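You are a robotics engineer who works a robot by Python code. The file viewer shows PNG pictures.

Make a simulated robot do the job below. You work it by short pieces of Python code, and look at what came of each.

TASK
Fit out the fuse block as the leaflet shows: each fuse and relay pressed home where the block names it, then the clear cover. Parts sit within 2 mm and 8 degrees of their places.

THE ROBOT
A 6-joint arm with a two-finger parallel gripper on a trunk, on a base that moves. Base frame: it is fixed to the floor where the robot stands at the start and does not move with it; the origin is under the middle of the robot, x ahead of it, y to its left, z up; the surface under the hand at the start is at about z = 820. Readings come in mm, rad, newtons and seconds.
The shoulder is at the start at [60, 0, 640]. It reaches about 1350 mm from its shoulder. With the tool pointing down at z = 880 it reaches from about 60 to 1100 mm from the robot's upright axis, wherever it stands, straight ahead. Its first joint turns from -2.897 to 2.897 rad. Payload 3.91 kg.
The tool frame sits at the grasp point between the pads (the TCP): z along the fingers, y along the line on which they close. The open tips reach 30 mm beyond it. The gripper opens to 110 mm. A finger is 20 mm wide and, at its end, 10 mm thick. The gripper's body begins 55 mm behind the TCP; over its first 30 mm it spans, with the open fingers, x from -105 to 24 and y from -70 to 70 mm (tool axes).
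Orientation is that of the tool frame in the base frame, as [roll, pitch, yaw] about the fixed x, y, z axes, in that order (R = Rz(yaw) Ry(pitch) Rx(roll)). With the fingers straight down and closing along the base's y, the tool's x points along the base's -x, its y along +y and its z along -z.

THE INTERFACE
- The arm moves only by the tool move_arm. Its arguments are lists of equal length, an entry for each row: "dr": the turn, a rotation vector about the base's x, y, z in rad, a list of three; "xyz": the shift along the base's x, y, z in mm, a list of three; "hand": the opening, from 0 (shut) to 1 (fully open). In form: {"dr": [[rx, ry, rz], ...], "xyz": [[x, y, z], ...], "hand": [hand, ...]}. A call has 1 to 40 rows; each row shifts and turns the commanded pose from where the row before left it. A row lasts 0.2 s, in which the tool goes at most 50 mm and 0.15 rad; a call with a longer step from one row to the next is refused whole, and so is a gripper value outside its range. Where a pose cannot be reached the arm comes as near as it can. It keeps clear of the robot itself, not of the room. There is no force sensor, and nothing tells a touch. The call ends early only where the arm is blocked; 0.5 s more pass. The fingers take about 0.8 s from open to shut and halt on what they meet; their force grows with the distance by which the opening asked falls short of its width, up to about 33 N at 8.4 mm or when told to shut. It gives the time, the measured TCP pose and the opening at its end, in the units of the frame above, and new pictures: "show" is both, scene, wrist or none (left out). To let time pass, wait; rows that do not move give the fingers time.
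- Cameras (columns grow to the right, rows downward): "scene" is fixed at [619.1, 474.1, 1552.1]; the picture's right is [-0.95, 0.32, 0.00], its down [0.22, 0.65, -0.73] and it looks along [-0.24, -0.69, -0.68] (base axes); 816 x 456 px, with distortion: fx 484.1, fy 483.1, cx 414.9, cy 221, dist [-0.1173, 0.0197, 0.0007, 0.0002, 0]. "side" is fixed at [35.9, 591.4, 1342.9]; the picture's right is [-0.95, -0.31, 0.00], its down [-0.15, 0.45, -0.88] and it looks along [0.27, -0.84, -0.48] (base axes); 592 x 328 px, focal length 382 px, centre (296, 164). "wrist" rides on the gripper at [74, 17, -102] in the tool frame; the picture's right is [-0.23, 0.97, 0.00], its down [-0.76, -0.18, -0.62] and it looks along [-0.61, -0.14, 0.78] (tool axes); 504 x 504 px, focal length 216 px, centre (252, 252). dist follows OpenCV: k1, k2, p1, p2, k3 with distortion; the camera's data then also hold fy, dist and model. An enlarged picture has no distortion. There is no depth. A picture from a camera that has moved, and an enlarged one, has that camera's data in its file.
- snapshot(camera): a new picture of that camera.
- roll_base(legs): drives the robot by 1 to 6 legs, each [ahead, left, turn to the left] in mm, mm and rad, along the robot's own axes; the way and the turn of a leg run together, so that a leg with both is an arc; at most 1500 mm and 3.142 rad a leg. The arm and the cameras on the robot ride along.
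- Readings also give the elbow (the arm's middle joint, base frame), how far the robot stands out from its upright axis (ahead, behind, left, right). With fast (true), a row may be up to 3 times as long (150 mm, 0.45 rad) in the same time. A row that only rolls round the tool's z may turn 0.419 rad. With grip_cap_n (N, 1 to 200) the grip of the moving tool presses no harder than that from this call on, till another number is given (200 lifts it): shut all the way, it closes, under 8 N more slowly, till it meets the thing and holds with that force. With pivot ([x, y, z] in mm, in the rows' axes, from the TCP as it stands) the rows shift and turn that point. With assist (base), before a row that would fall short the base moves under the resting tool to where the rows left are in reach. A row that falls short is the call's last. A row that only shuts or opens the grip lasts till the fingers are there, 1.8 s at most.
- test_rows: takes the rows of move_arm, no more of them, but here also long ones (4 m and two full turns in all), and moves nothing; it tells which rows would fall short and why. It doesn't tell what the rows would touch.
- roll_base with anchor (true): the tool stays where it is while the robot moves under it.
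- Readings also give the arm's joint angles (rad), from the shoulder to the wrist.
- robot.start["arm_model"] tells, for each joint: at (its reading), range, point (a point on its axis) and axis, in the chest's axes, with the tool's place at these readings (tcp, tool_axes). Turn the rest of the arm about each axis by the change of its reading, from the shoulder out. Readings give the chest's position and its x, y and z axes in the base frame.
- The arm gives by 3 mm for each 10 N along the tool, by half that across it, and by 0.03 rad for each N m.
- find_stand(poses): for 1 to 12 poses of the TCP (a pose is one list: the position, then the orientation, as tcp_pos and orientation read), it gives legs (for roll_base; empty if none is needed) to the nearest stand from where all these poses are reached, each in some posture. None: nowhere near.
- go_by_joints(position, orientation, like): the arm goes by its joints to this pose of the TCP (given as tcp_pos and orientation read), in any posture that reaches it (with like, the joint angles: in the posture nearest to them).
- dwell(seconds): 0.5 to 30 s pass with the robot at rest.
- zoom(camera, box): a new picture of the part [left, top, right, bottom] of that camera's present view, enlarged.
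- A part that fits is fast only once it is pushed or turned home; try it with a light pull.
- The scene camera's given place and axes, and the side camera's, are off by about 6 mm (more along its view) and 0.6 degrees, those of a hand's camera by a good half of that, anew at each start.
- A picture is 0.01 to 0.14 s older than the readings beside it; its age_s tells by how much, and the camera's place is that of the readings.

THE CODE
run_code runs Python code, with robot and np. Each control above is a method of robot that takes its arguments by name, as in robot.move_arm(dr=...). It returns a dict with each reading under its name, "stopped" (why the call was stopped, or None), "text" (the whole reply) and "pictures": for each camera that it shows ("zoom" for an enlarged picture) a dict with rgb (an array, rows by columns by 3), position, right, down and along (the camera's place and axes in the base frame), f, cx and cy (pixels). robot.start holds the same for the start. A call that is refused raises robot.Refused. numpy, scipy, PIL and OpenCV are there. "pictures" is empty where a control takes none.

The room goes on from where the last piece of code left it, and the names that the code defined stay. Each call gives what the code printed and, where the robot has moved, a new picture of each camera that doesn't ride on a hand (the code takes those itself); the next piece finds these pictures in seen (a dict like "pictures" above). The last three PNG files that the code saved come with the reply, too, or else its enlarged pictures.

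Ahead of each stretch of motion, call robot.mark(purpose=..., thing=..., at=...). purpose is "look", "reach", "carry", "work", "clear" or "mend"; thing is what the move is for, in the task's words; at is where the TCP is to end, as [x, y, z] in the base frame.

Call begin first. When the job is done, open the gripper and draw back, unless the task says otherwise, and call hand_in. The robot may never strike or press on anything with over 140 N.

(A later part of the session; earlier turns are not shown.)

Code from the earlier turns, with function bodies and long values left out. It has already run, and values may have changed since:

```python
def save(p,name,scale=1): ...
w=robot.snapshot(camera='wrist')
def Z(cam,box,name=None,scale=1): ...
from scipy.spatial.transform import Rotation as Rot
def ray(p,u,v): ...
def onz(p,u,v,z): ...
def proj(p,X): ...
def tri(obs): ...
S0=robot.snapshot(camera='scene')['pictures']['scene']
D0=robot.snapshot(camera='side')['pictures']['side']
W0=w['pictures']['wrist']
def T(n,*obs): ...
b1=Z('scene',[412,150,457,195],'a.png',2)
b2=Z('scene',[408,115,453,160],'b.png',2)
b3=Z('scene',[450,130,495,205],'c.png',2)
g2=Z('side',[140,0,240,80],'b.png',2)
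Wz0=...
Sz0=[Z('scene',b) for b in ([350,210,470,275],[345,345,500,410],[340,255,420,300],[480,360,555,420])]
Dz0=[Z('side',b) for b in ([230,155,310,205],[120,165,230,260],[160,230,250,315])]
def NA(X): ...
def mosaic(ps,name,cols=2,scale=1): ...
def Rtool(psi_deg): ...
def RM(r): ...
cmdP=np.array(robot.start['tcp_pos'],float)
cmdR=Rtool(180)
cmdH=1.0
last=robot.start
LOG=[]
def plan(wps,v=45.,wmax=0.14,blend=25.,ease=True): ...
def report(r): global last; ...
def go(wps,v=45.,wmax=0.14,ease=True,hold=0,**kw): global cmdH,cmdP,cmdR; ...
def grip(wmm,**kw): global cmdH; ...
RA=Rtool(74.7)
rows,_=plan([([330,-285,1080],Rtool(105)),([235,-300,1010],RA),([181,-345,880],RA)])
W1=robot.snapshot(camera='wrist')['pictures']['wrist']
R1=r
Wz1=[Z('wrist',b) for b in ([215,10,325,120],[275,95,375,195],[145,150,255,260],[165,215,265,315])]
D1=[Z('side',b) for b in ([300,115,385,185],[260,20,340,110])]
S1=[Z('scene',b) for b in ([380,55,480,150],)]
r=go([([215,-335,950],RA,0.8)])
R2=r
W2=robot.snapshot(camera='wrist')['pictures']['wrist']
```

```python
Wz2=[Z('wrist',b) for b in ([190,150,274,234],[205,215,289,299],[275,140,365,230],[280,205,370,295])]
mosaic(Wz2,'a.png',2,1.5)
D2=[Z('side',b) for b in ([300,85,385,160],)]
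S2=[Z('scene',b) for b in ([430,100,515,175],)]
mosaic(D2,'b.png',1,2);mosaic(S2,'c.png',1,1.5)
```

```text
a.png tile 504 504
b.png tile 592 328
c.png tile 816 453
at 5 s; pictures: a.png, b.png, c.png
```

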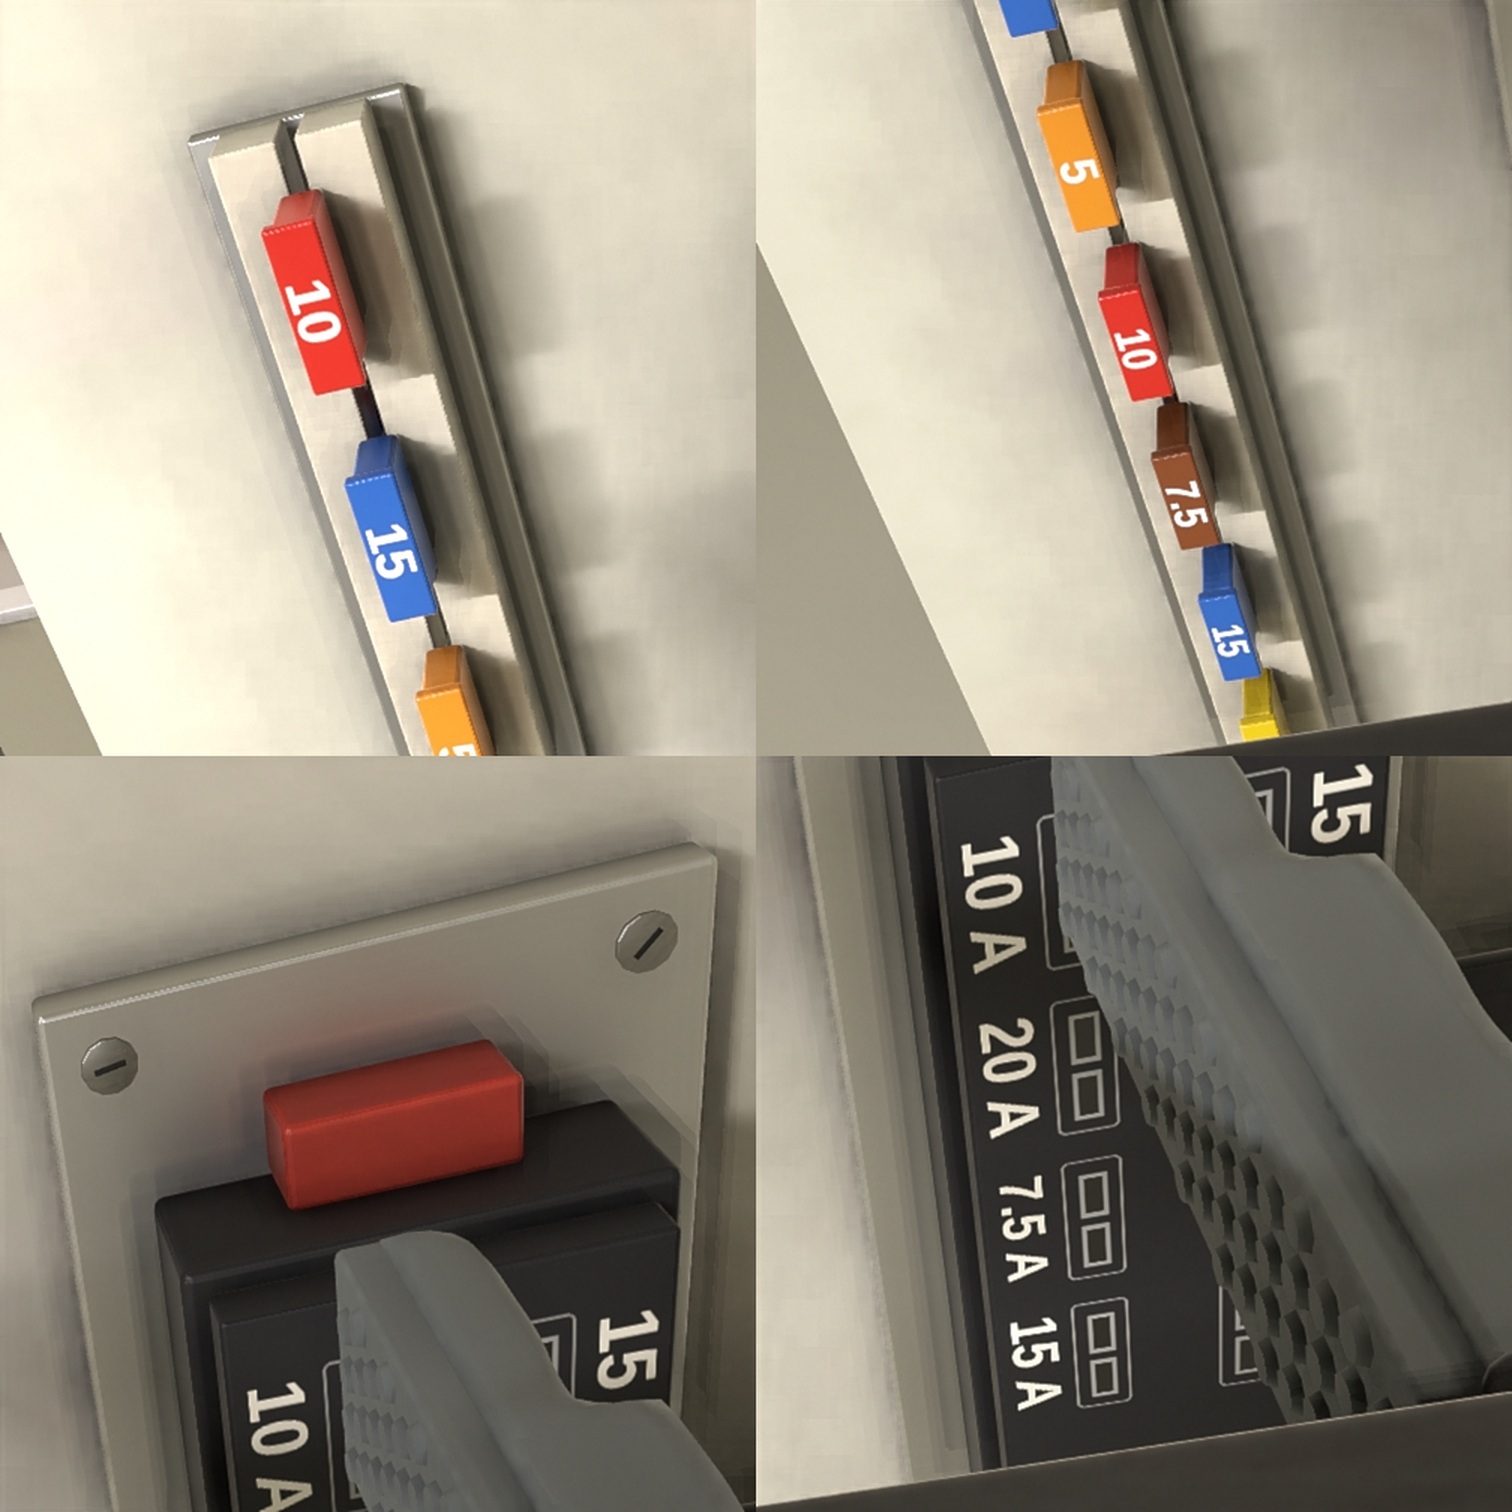

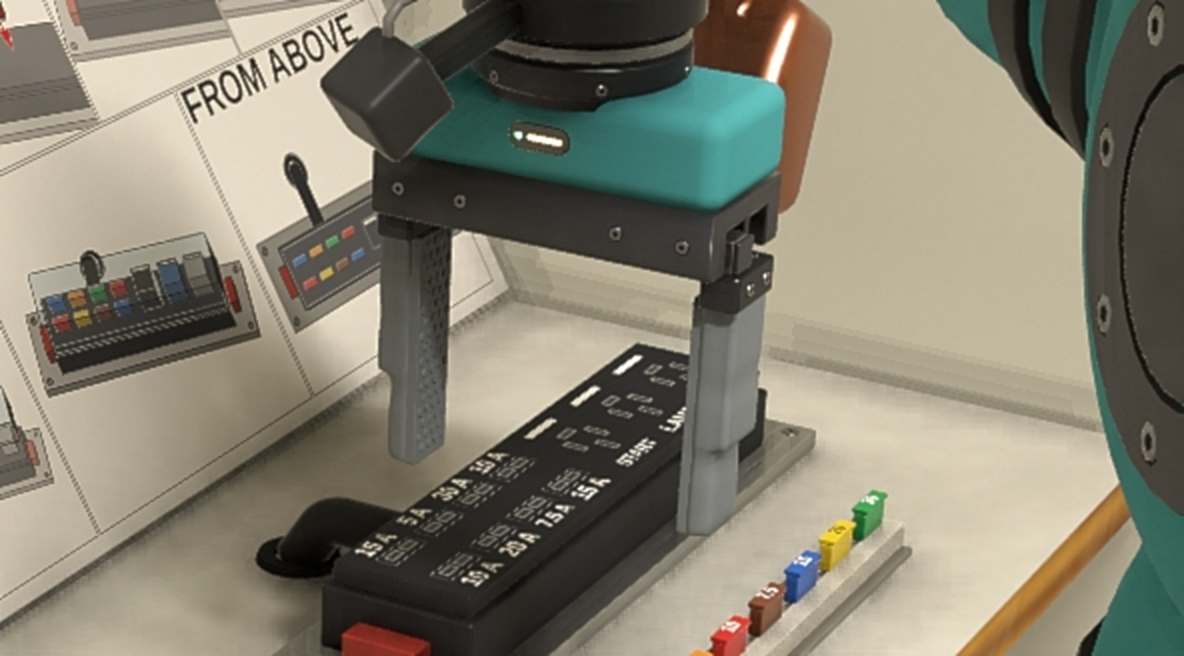

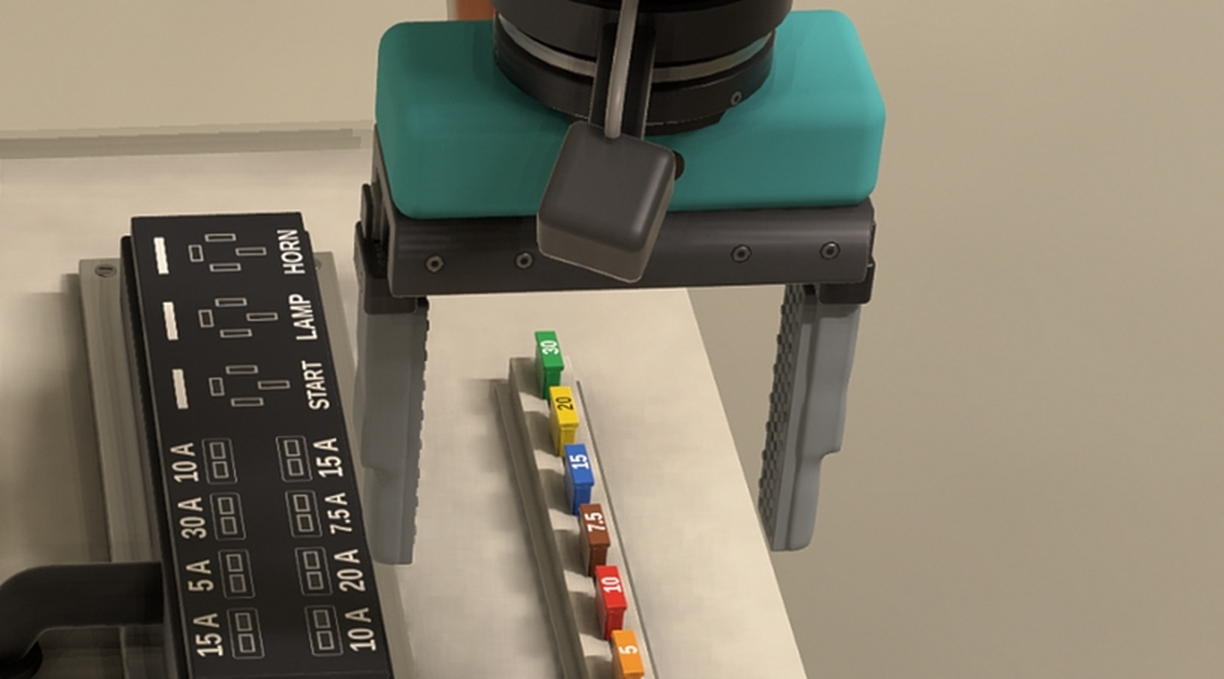

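```python
from scipy.optimize import least_squares
POSES={0:robot.start,1:R1,2:R2}
OBS=[]  # cam,pose,name,x,y,sigma
def ob(cam,pose,p,d,scale=1,off=(0,0),sig=1.0):
    for n,(u,v) in d.items():
        u=(u-off[0])/scale;v=(v-off[1])/scale
        OBS.append((cam,pose,n,(u-p['cx'])/p['f'],(v-p['cy'])/p['f'],sig/p['f']))
ob('wrist',0,Wz0[0],dict(h3=(146,72),h2=(146,251),h1=(148,402),jfl=(332,23)))
ob('wrist',0,Wz0[1],dict(jnl=(368,62)))
ob('wrist',0,Wz0[3],dict(lfBL=(341,158),lfin=(310,168)),sig=1.5)
ob('scene',0,Sz0[0],dict(h1=(106,145),h2=(243,145),h3=(380,146),jfl=(428,270),jfr=(753,257)))
ob('scene',0,Sz0[1],dict(jnl=(413,194),jnr=(724,177),knob=(348,404)))
ob('side',0,Dz0[0],dict(h1=(123,71),h2=(197,100),h3=(275,129),jfr=(415,264),s1=(541,41)))
ob('side',0,Dz0[1],dict(jnl=(289,271)))
ob('side',0,Dz0[2],dict(jnl=(174,52),jnr=(308,120),knob=(39,106)))
ob('wrist',1,Wz1[0],dict(jfr=(102,186),jfl=(643,412)),1.5)
ob('wrist',1,Wz1[1],dict(h3=(921,232),h2=(1121,324),h1=(1309,410),lfBL=(1011,662),lfin=(1007,717)),1.5,(756,0))
ob('wrist',1,Wz1[2],dict(s2=(391,1036),s1=(644,1106),F0=(107,932),F1=(101,1054),F2=(96,1164),F3=(92,1265),N0=(430,1259),A0=(515,1281),N1=(411,1348),A1=(493,1367),N2=(394,1428),A2=(473,1445)),1.5,(0,756))
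ob('wrist',1,Wz1[3],dict(N0=(1078,820),A0=(1170,843),N1=(1058,916),A1=(1146,936),N2=(1039,1004),A2=(1125,1023),N3=(1021,1086),A3=(1105,1103),
  Sr=(1010,1189),Sn=(1047,1174),Sf=(1038,1219),Ss=(1072,1203),Lr=(991,1280),Ln=(1026,1267),Lf=(1018,1305),Ls=(1049,1291),Hr=(974,1361),Hn=(1007,1349),Hf=(999,1385),Hs=(1031,1371)),1.5,(756,756))
ob('scene',0,b1,dict(A0=(759,402),N0=(936,396),A1=(739,268),N1=(913,262),A2=(720,138),N2=(890,132),s1=(599,830),s2=(1142,810)),2)
ob('scene',0,b2,dict(A3=(779,717),N3=(945,712),A2=(797,842),N2=(966,837),Ss=(772,551),Sr=(900,547),Sf=(828,513),Sn=(840,585),Ls=(749,398),Lr=(874,394),Lf=(804,361),Ln=(815,431),Hs=(726,252),Hr=(848,248),Hf=(781,217),Hn=(791,284)),2)
ob('scene',0,b3,dict(F0=(889,694),F1=(865,600),F2=(841,509),F3=(818,421),F4=(796,336),F5=(775,254),F6=(755,175),F7=(734,99)),2)
ob('side',1,D1[0],dict(s1=(262,432),s2=(441,484),A0=(387,308),N0=(444,324),A1=(430,277),N1=(487,293),A2=(470,247),N2=(526,263),A3=(510,219),N3=(565,234),Ss=(565,184),Sr=(608,195),Sf=(596,180),Sn=(576,198),Ls=(611,149),Lr=(655,159),Lf=(643,145),Ln=(622,162),Hs=(657,115),Hr=(699,124),Hf=(687,112),Hn=(667,127),
  F0=(613,507),F1=(657,466),F2=(700,428),F3=(741,390),F4=(781,354),F5=(818,320),F6=(855,286),F7=(891,253)),2)
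ob('wrist',2,Wz2[0],dict(F0=(314,310),F1=(391,548)),1.5)
ob('wrist',2,Wz2[1],dict(F2=(1079.5,167),F3=(1134.5,346),F4=(1184.5,501),F5=(1230,638)),1.5,(756,0))
ob('wrist',2,Wz2[2],dict(s2=(109,1066),s1=(646,941)),1.5,(0,756))
ob('wrist',2,Wz2[3],dict(N1=(1086,1066),N2=(1094,1217),N3=(1101,1352)),1.5,(756,756))
hs=['#p2','#p1','#m1','#m2']
ob('side',0,g2,dict(zip(hs,[(638,231),(677,218),(768,194),(802,186)])),2)
ob('side',1,D1[1],dict(zip(hs,[(386,959),(451,960),(608,962),(673,963)])),2,(0,656))
ob('scene',1,S1[0],dict(zip(hs,[(528,312),(598,289)])),1.5)
ob('side',2,D2[0],dict(zip(hs,[(398,188),(460,201),(615,233),(682,246)])),2)
ob('scene',2,S2[0],dict(zip(hs,[(434,263),(524,260),(741,253),(829,250)])),1.5)
ob('wrist',0,W0,dict(zip(hs,[(791,602),(635,623),(311,668),(197,683)])),2,sig=0.5)
ob('wrist',0,Wz0[4],{'#tmA':(302,208),'#tmB':(350,293)},sig=3)
ob('wrist',0,Wz0[5],{'#tpA':(136,108),'#tpB':(136,211)},sig=3)
def camR(p): 
    M=np.stack([p['right'],p['down'],p['along']],1);U,_,Vt=np.linalg.svd(M);return U@Vt
# nominal mount
ms=[];mr=[]
for r_,p_ in((robot.start,W0),(R1,W1),(R2,W2)):
    Rr=RM(r_);ms.append(Rr.T@(p_['position']-np.array(r_['tcp_pos'])));mr.append(Rr.T@camR(p_))
print(ms)
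mP=np.mean(ms,0);mR=Rot.from_matrix(mr).mean().as_matrix()
WPIC={0:W0,1:W1,2:W2}
def toolpose(p):  # tool pose as the picture's data give it
    R=camR(p)@mR.T;return p['position']-R@mP,R
def rv(v): return Rot.from_rotvec(v).as_matrix()
CAL={}
def BA(verbose=True,sp=0.7,sr=0.002):
    global CAL,PTS
    names=sorted({o[2] for o in OBS if o[2][0]!='#'});pk=sorted(WPIC)
    nom={'scene':(S0['position'],camR(S0)),'side':(D0['position'],camR(D0))}
    TP={k:toolpose(WPIC[k]) for k in pk}
    X0=[]
    for n in names:
        A=np.zeros((3,3));b=np.zeros(3)
        for c,k,m,x,y,s in OBS:
            if m!=n: continue
            o,R=nom[c] if c!='wrist' else (WPIC[k]['position'],camR(WPIC[k]))
            d=R@[x,y,1];d/=np.linalg.norm(d);M=np.eye(3)-np.outer(d,d);A+=M;b+=M@o
        X0.append(np.linalg.solve(A+1e-9*np.eye(3),b))
    x0=np.concatenate([np.zeros(18),[24,26,47,-62,0,0],np.zeros(6*len(pk)),np.ravel(X0)])
    ni={n:i for i,n in enumerate(names)}
    def unpack(x):
        C={c:(nom[c][0]+x[6*i:6*i+3],rv(x[6*i+3:6*i+6]/1000)@nom[c][1]) for i,c in enumerate(['scene','side'])}
        C['mount']=(mP+x[12:15],rv(x[15:18]/1000)@mR)
        Tl={k:(TP[k][0]+x[24+6*i:27+6*i],rv(x[27+6*i:30+6*i]/1000)@TP[k][1]) for i,k in enumerate(pk)}
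        xs,y1,y2,zs,ft,fw=x[18:24]
        Hp={'#p2':[xs,y2,zs],'#p1':[xs,y1,zs],'#m1':[xs,-y1,zs],'#m2':[xs,-y2,zs],'#tmA':[10+fw,-55,30+ft],'#tmB':[-10-fw,-55,30+ft],'#tpA':[10+fw,55,30+ft],'#tpB':[-10-fw,55,30+ft]}
        return C,Tl,Hp,x[24+6*len(pk):].reshape(-1,3)
    def res(x):
        C,Tl,Hp,X=unpack(x);out=[]
        for c,k,n,u,v,s in OBS:
            P=X[ni[n]] if n[0]!='#' else Tl[k][0]+Tl[k][1]@Hp[n]
            if c=='wrist': o=Tl[k][0]+Tl[k][1]@C['mount'][0];R=Tl[k][1]@C['mount'][1]
            else: o,R=C[c]
            q=R.T@(P-o);out+=[(q[0]/q[2]-u)/s,(q[1]/q[2]-v)/s]
        pr=[x[0:3]/6,x[3:6]/8,x[6:9]/6,x[9:12]/8,x[12:15]/3,x[15:18]/5,[x[22]/0.3,x[23]/0.5]]
        for i in range(len(pk)): pr+=[x[24+6*i:27+6*i]/sp,x[27+6*i:30+6*i]/(sr*1000)]
        return np.concatenate([out]+pr)
    s=least_squares(res,x0,loss='soft_l1',f_scale=1.5,x_scale='jac')
    C,Tl,Hp,X=unpack(s.x);CAL=C;PTS=dict(zip(names,X))
    rr=res(s.x)[:2*len(OBS)].reshape(-1,2)
    if verbose:
        print('rms',np.sqrt((rr**2).mean()));print('scene',s.x[:6],'side',s.x[6:12],'mount',s.x[12:18],'hand',s.x[18:24])
        print(s.x[24:24+6*len(pk)].reshape(-1,6))
        for o,e in zip(OBS,rr):
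            if np.abs(e).max()>2: print(o[:3],e)
        cov=np.linalg.inv(s.jac.T@s.jac);print('sd',np.sqrt(np.diag(cov))[:24])
    return s
s=BA()
for n,X in PTS.items(): print(n,X)
```

```text
[array([ 75.2,  17.8, -99.8]), array([  73.7,   16.1, -102. ]), array([  73.2,   16.2, -101.5])]
rms 0.34747386887140774
scene [ -3.3  -9.6 -10.8  -9.2   9.3   4.6] side [ 2.1  4.6  4.9 -6.3  0.6 -1.8] mount [2.7 2.3 1.2 2.4 4.5 0.8] hand [ 22.2  25.3  46.2 -62.1  -0.   -0.6]
[[-0.4 -0.6  1.2 -0.8  0.7  0.3]
 [ 0.1 -0.1 -0.2  1.1  0.5  0.5]
 [ 0.2  0.7 -0.6 -1.   0.4  0.5]]
sd [2.6 2.6 2.1 1.9 1.9 2.2 2.3 3.  2.3 2.  1.9 2.3 0.5 0.3 0.7 1.6 1.9 2.1 0.6 0.2 0.2 0.7 0.3 0.3]
A0 [ 277.9 -401.2  856.8]
A1 [ 270.8 -427.5  856.8]
A2 [ 263.8 -453.7  856.7]
A3 [ 256.6 -480.5  856.3]
F0 [ 189.1 -323.   840.8]
F1 [ 181.4 -351.9  841. ]
F2 [ 173.7 -381.   840.8]
F3 [ 165.8 -410.1  841. ]
F4 [ 157.9 -439.2  841. ]
F5 [ 150.2 -468.5  841. ]
F6 [ 142.4 -497.8  841.1]
F7 [ 134.6 -527.7  840.8]
Hf [ 216.3 -591.6  856.9]
Hn [ 220.6 -575.6  856.7]
Hr [ 210.3 -581.3  857. ]
Hs [ 226.3 -585.6  856.8]
Lf [ 225.8 -556.5  857. ]
Ln [ 229.7 -541.2  856.4]
Lr [ 219.4 -546.8  856.6]
Ls [ 235.5 -550.6  856.8]
N0 [ 257.6 -395.6  857. ]
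N1 [ 250.3 -422.5  856.6]
N2 [ 243.3 -448.6  856.5]
N3 [ 236.2 -475.1  856.2]
Sf [ 235.1 -521.8  856.8]
Sn [ 239.1 -506.   856.3]
Sr [ 228.9 -511.3  856.7]
Ss [ 244.8 -516.1  856.4]
h1 [ 472.7 -278.2  827. ]
h2 [ 431.8 -264.4  827.1]
h3 [ 390.9 -250.4  827.3]
jfl [ 394.9 -190.4  831. ]
jfr [ 299.6 -165.1  830.7]
jnl [467.3  81.4 830.2]
jnr [372.2 106.8 830.6]
knob [508.  139.4 830.5]
lfBL [ 424.9 -332.1  823. ]
lfin [ 425.3 -342.9  827.1]
s1 [ 308.9 -368.5  824.2]
s2 [ 246.7 -351.9  824.5]
at 5 s; pictures: none, as the robot has not moved
```

```python
q=robot.snapshot(camera='wrist');print(q['text']);print({k:v for k,v in q.items() if k not in('pictures','text')});print(w['text'])
print(toolpose(W0)[0],toolpose(W1)[0],toolpose(W2)[0],toolpose(q['pictures']['wrist'])[0])
def cal(p,cam,T=None):
    p=dict(p)
    if cam=='wrist':
        P,R=toolpose(p) if T is None else T;o=P+R@CAL['mount'][0];R=R@CAL['mount'][1]
    else: o,R=CAL[cam]
    p['position']=o;p['right'],p['down'],p['along']=R.T;return p
PSI=75.05
aa=np.array([np.cos(np.radians(PSI)),np.sin(np.radians(PSI)),0]);nn=np.array([aa[1],-aa[0],0]);zz=np.array([0,0,1.])
RA=Rtool(PSI)
def B(n,a,z): return n*nn+a*aa+z*zz
for n,X in PTS.items(): print(n,NA(X),end='; ')
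f1=Z('side',[335,160,360,182],'a.png',2);f2=Z('scene',[465,178,495,202],'b.png',1.5)
p=cal(Wz2[0],'wrist')
print()
for u,v in [(262,232),(315,221),(364,383),(313,394),(345,483),(393,472),(435,611),(389,621)]: print(NA(onz(p,u/1.5,v/1.5,841)))
```

```text
taken
{'stopped': None, 'taken': ''}
taken
[ 545.3 -234.4 1150.3] [ 327.9 -282.7 1076.1] [ 213.2 -334.8  951.8] [ 213.2 -334.8  951.8]
A0 [ 372.  -316.   856.8]; A1 [ 371.9 -343.2  856.8]; A2 [ 371.9 -370.3  856.7]; A3 [ 371.9 -398.   856.3]; F0 [ 266.  -263.3  840.8]; F1 [ 266.  -293.2  841. ]; F2 [ 266.1 -323.3  840.8]; F3 [ 265.9 -353.5  841. ]; F4 [ 265.9 -383.6  841. ]; F5 [ 266.  -413.8  841. ]; F6 [ 266.  -444.2  841.1]; F7 [ 266.1 -475.1  840.8]; Hf [ 361.6 -515.8  856.9]; Hn [ 361.6 -499.3  856.7]; Hr [ 353.2 -507.4  857. ]; Hs [ 369.7 -507.4  856.8]; Lf [ 361.7 -479.4  857. ]; Ln [ 361.6 -463.6  856.4]; Lr [ 353.  -471.7  856.6]; Ls [ 369.6 -471.2  856.8]; N0 [ 350.9 -315.8  857. ]; N1 [ 350.8 -343.6  856.6]; N2 [ 350.8 -370.7  856.5]; N3 [ 350.8 -398.1  856.2]; Sf [ 361.7 -443.5  856.8]; Sn [ 361.5 -427.2  856.3]; Sr [ 353.1 -435.   856.7]; Ss [ 369.6 -435.5  856.4]; h1 [ 528.4 -146.8  827. ]; h2 [ 485.4 -144.1  827.1]; h3 [ 442.3 -141.1  827.3]; jfl [430.7 -82.1 831. ]; jfr [332.  -82.2 830.7]; jnl [430.5 199.2 830.2]; jnr [332.1 199.3 830.6]; knob [454.8 265.7 830.5]; lfBL [ 496.1 -211.2  823. ]; lfin [ 499.3 -221.6  827.1]; s1 [ 393.5 -276.3  824.2]; s2 [ 329.2 -276.3  824.5]; 
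[ 263.  -254.6  841. ]
[ 269.  -254.8  841. ]
[ 268.8 -273.5  841. ]
[ 262.7 -273.4  841. ]
[ 263.  -284.7  841. ]
[ 268.9 -284.7  841. ]
[ 268.7 -303.5  841. ]
[ 262.8 -303.6  841. ]
at 5 s; pictures: a.png, b.png
```

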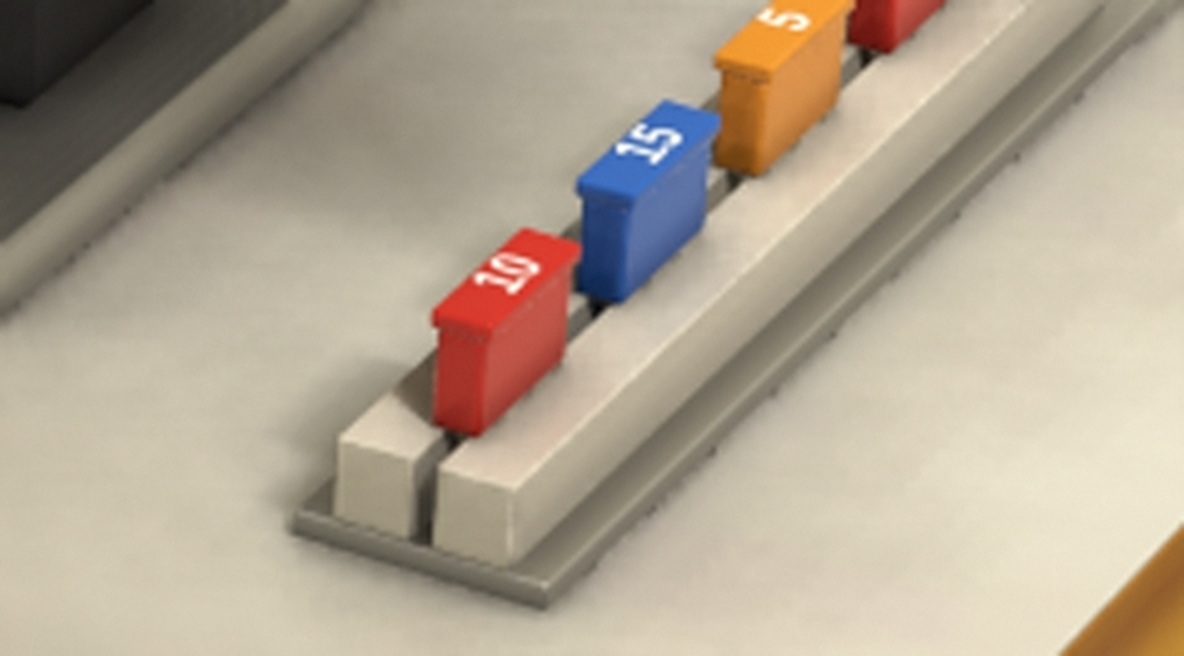

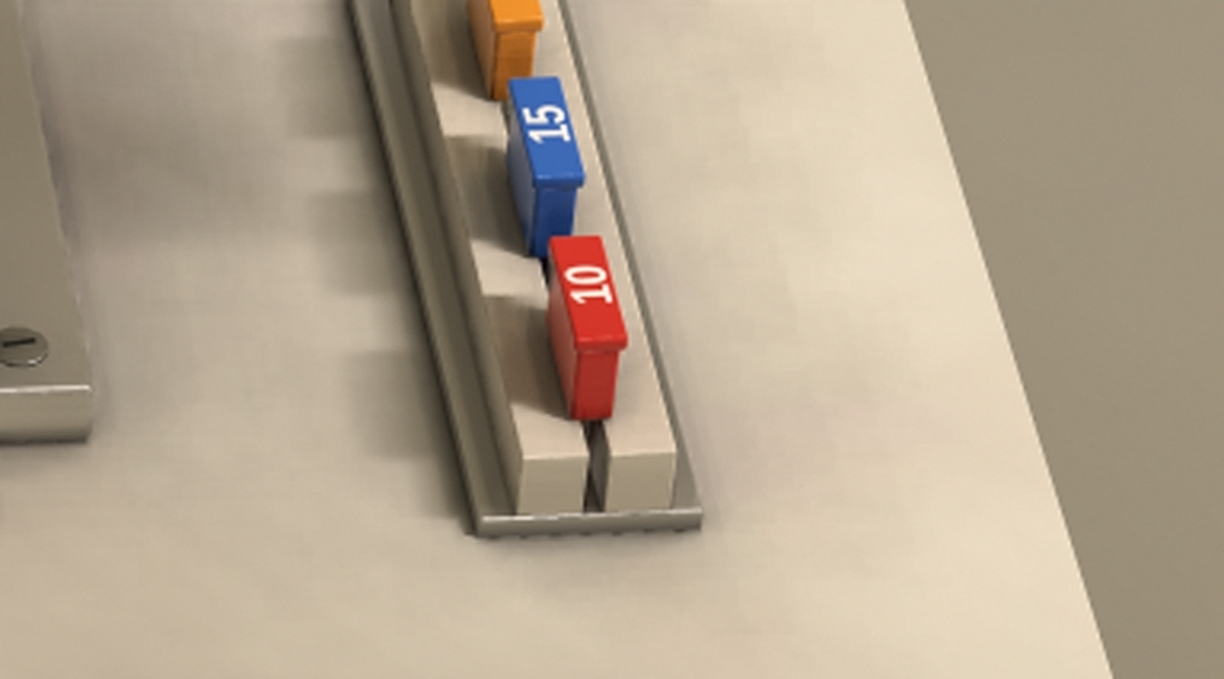

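```python
OFF=np.array([-1.6,0.9,1.2])
FP=[B(265.9,-264.05-30.05*i,841) for i in range(8)]
r=go([(FP[1]+[0,0,46]-OFF,RA,18/110)],v=25);R3=r
W3=robot.snapshot(camera='wrist')['pictures']['wrist'];save(W3,'a.png',2)
print(toolpose(W3)[0])
Wz3=[Z('wrist',b) for b in ([205,170,289,254],[205,120,289,204],[300,170,400,270],[295,215,379,299])]
mosaic(Wz3,'b.png',2,1.5)
```

```text
t 6.1 tcp [181.3, -352.2, 885.8] err [-1.3  1.4  0. ] rot mrad [0.9 3.5 3.1] w 17.7 
[ 181.6 -353.2  887.2]
b.png tile 504 504
at 6 s; pictures: scene, side, a.png, b.png
```

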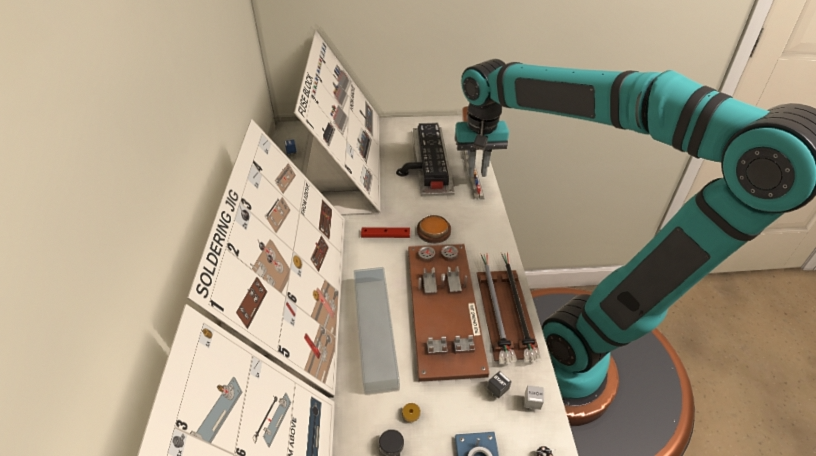

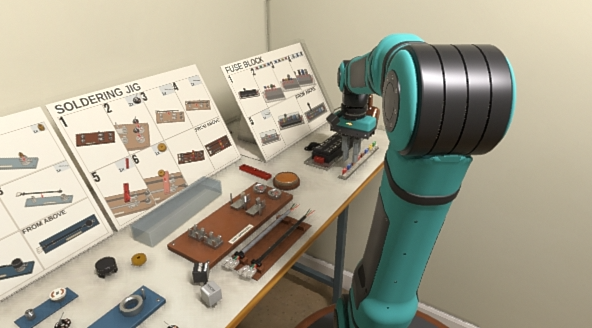

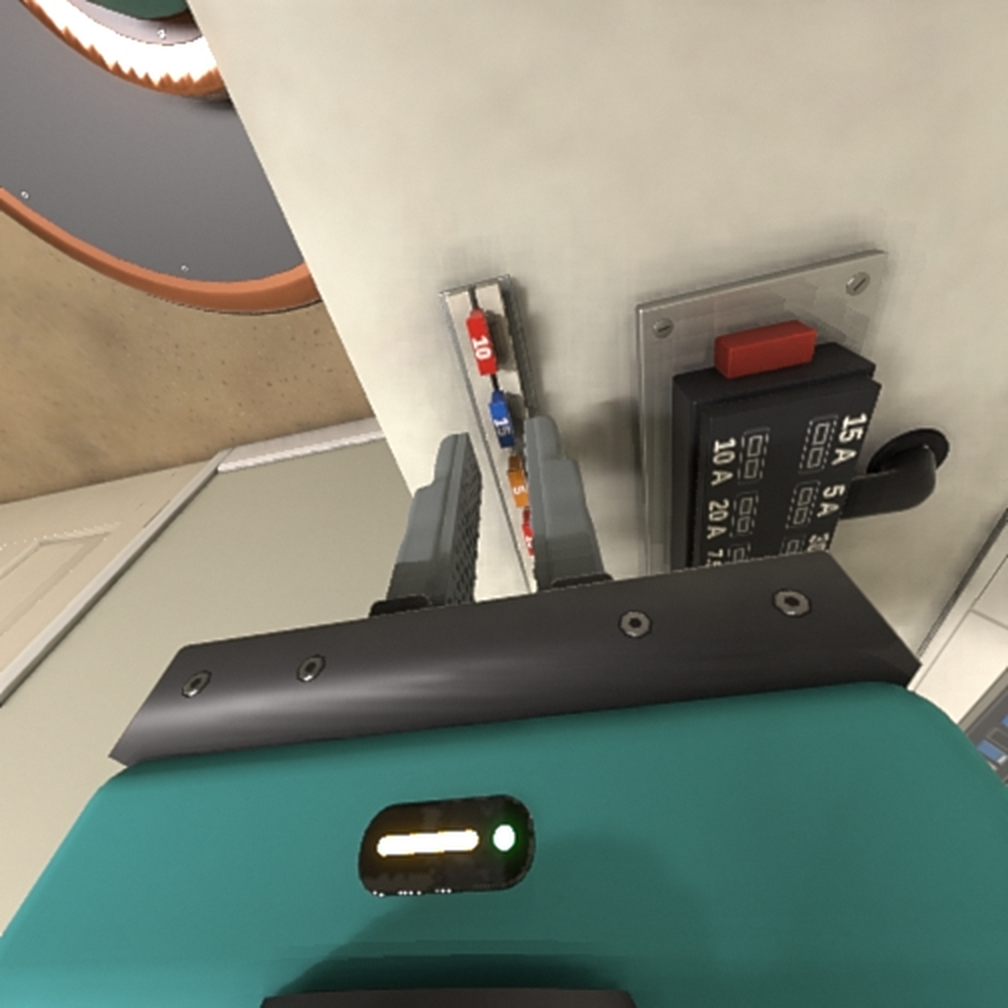

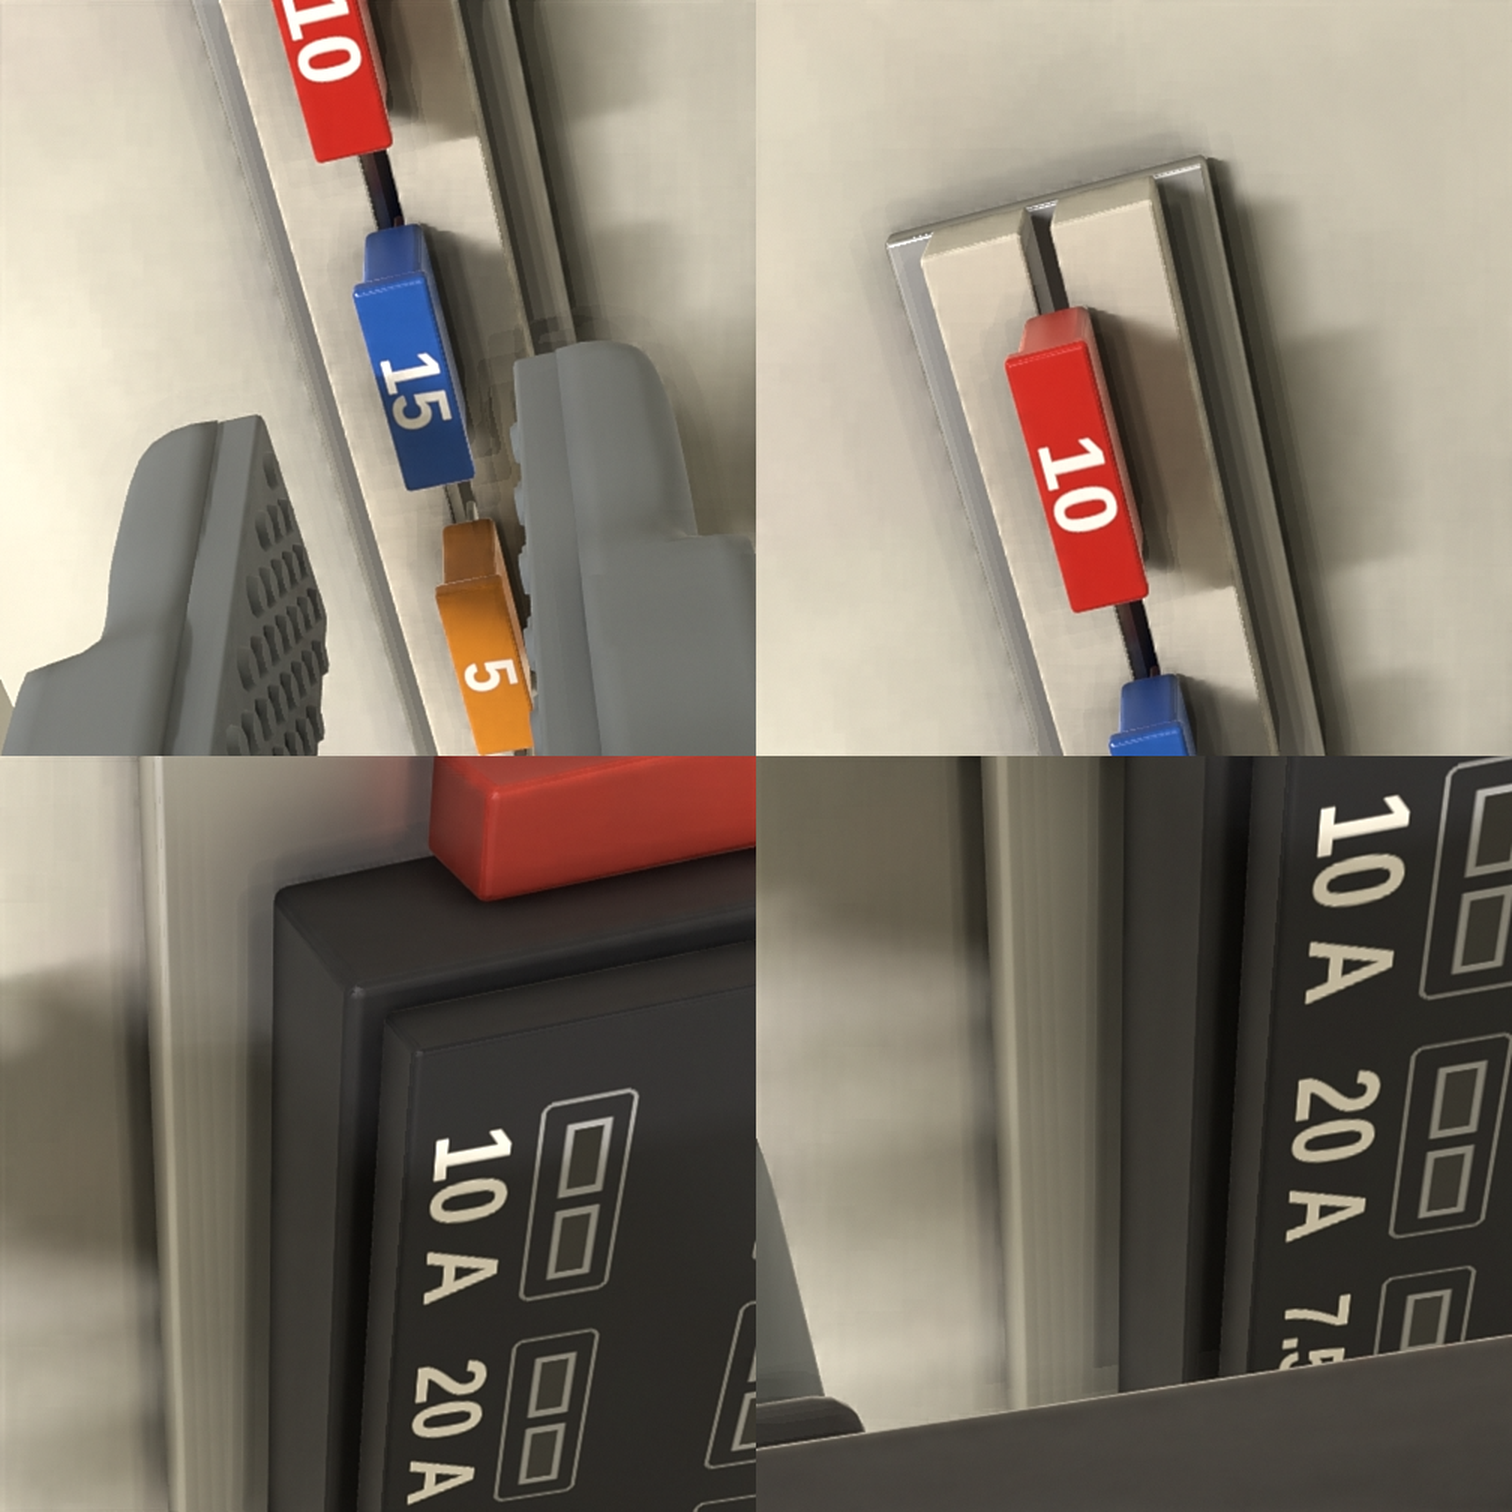

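```python
Wz3b=[Z('wrist',b) for b in ([380,195,464,279],[375,105,459,189],[290,120,374,204],[345,205,429,289])]
mosaic(Wz3b,'a.png',2,1.5)
S3=Z('scene',[445,130,520,200],'b.png',2);D3=Z('side',[322,118,382,178],'c.png',2)
```

```text
a.png tile 504 504
at 6 s; pictures: a.png, b.png, c.png
```

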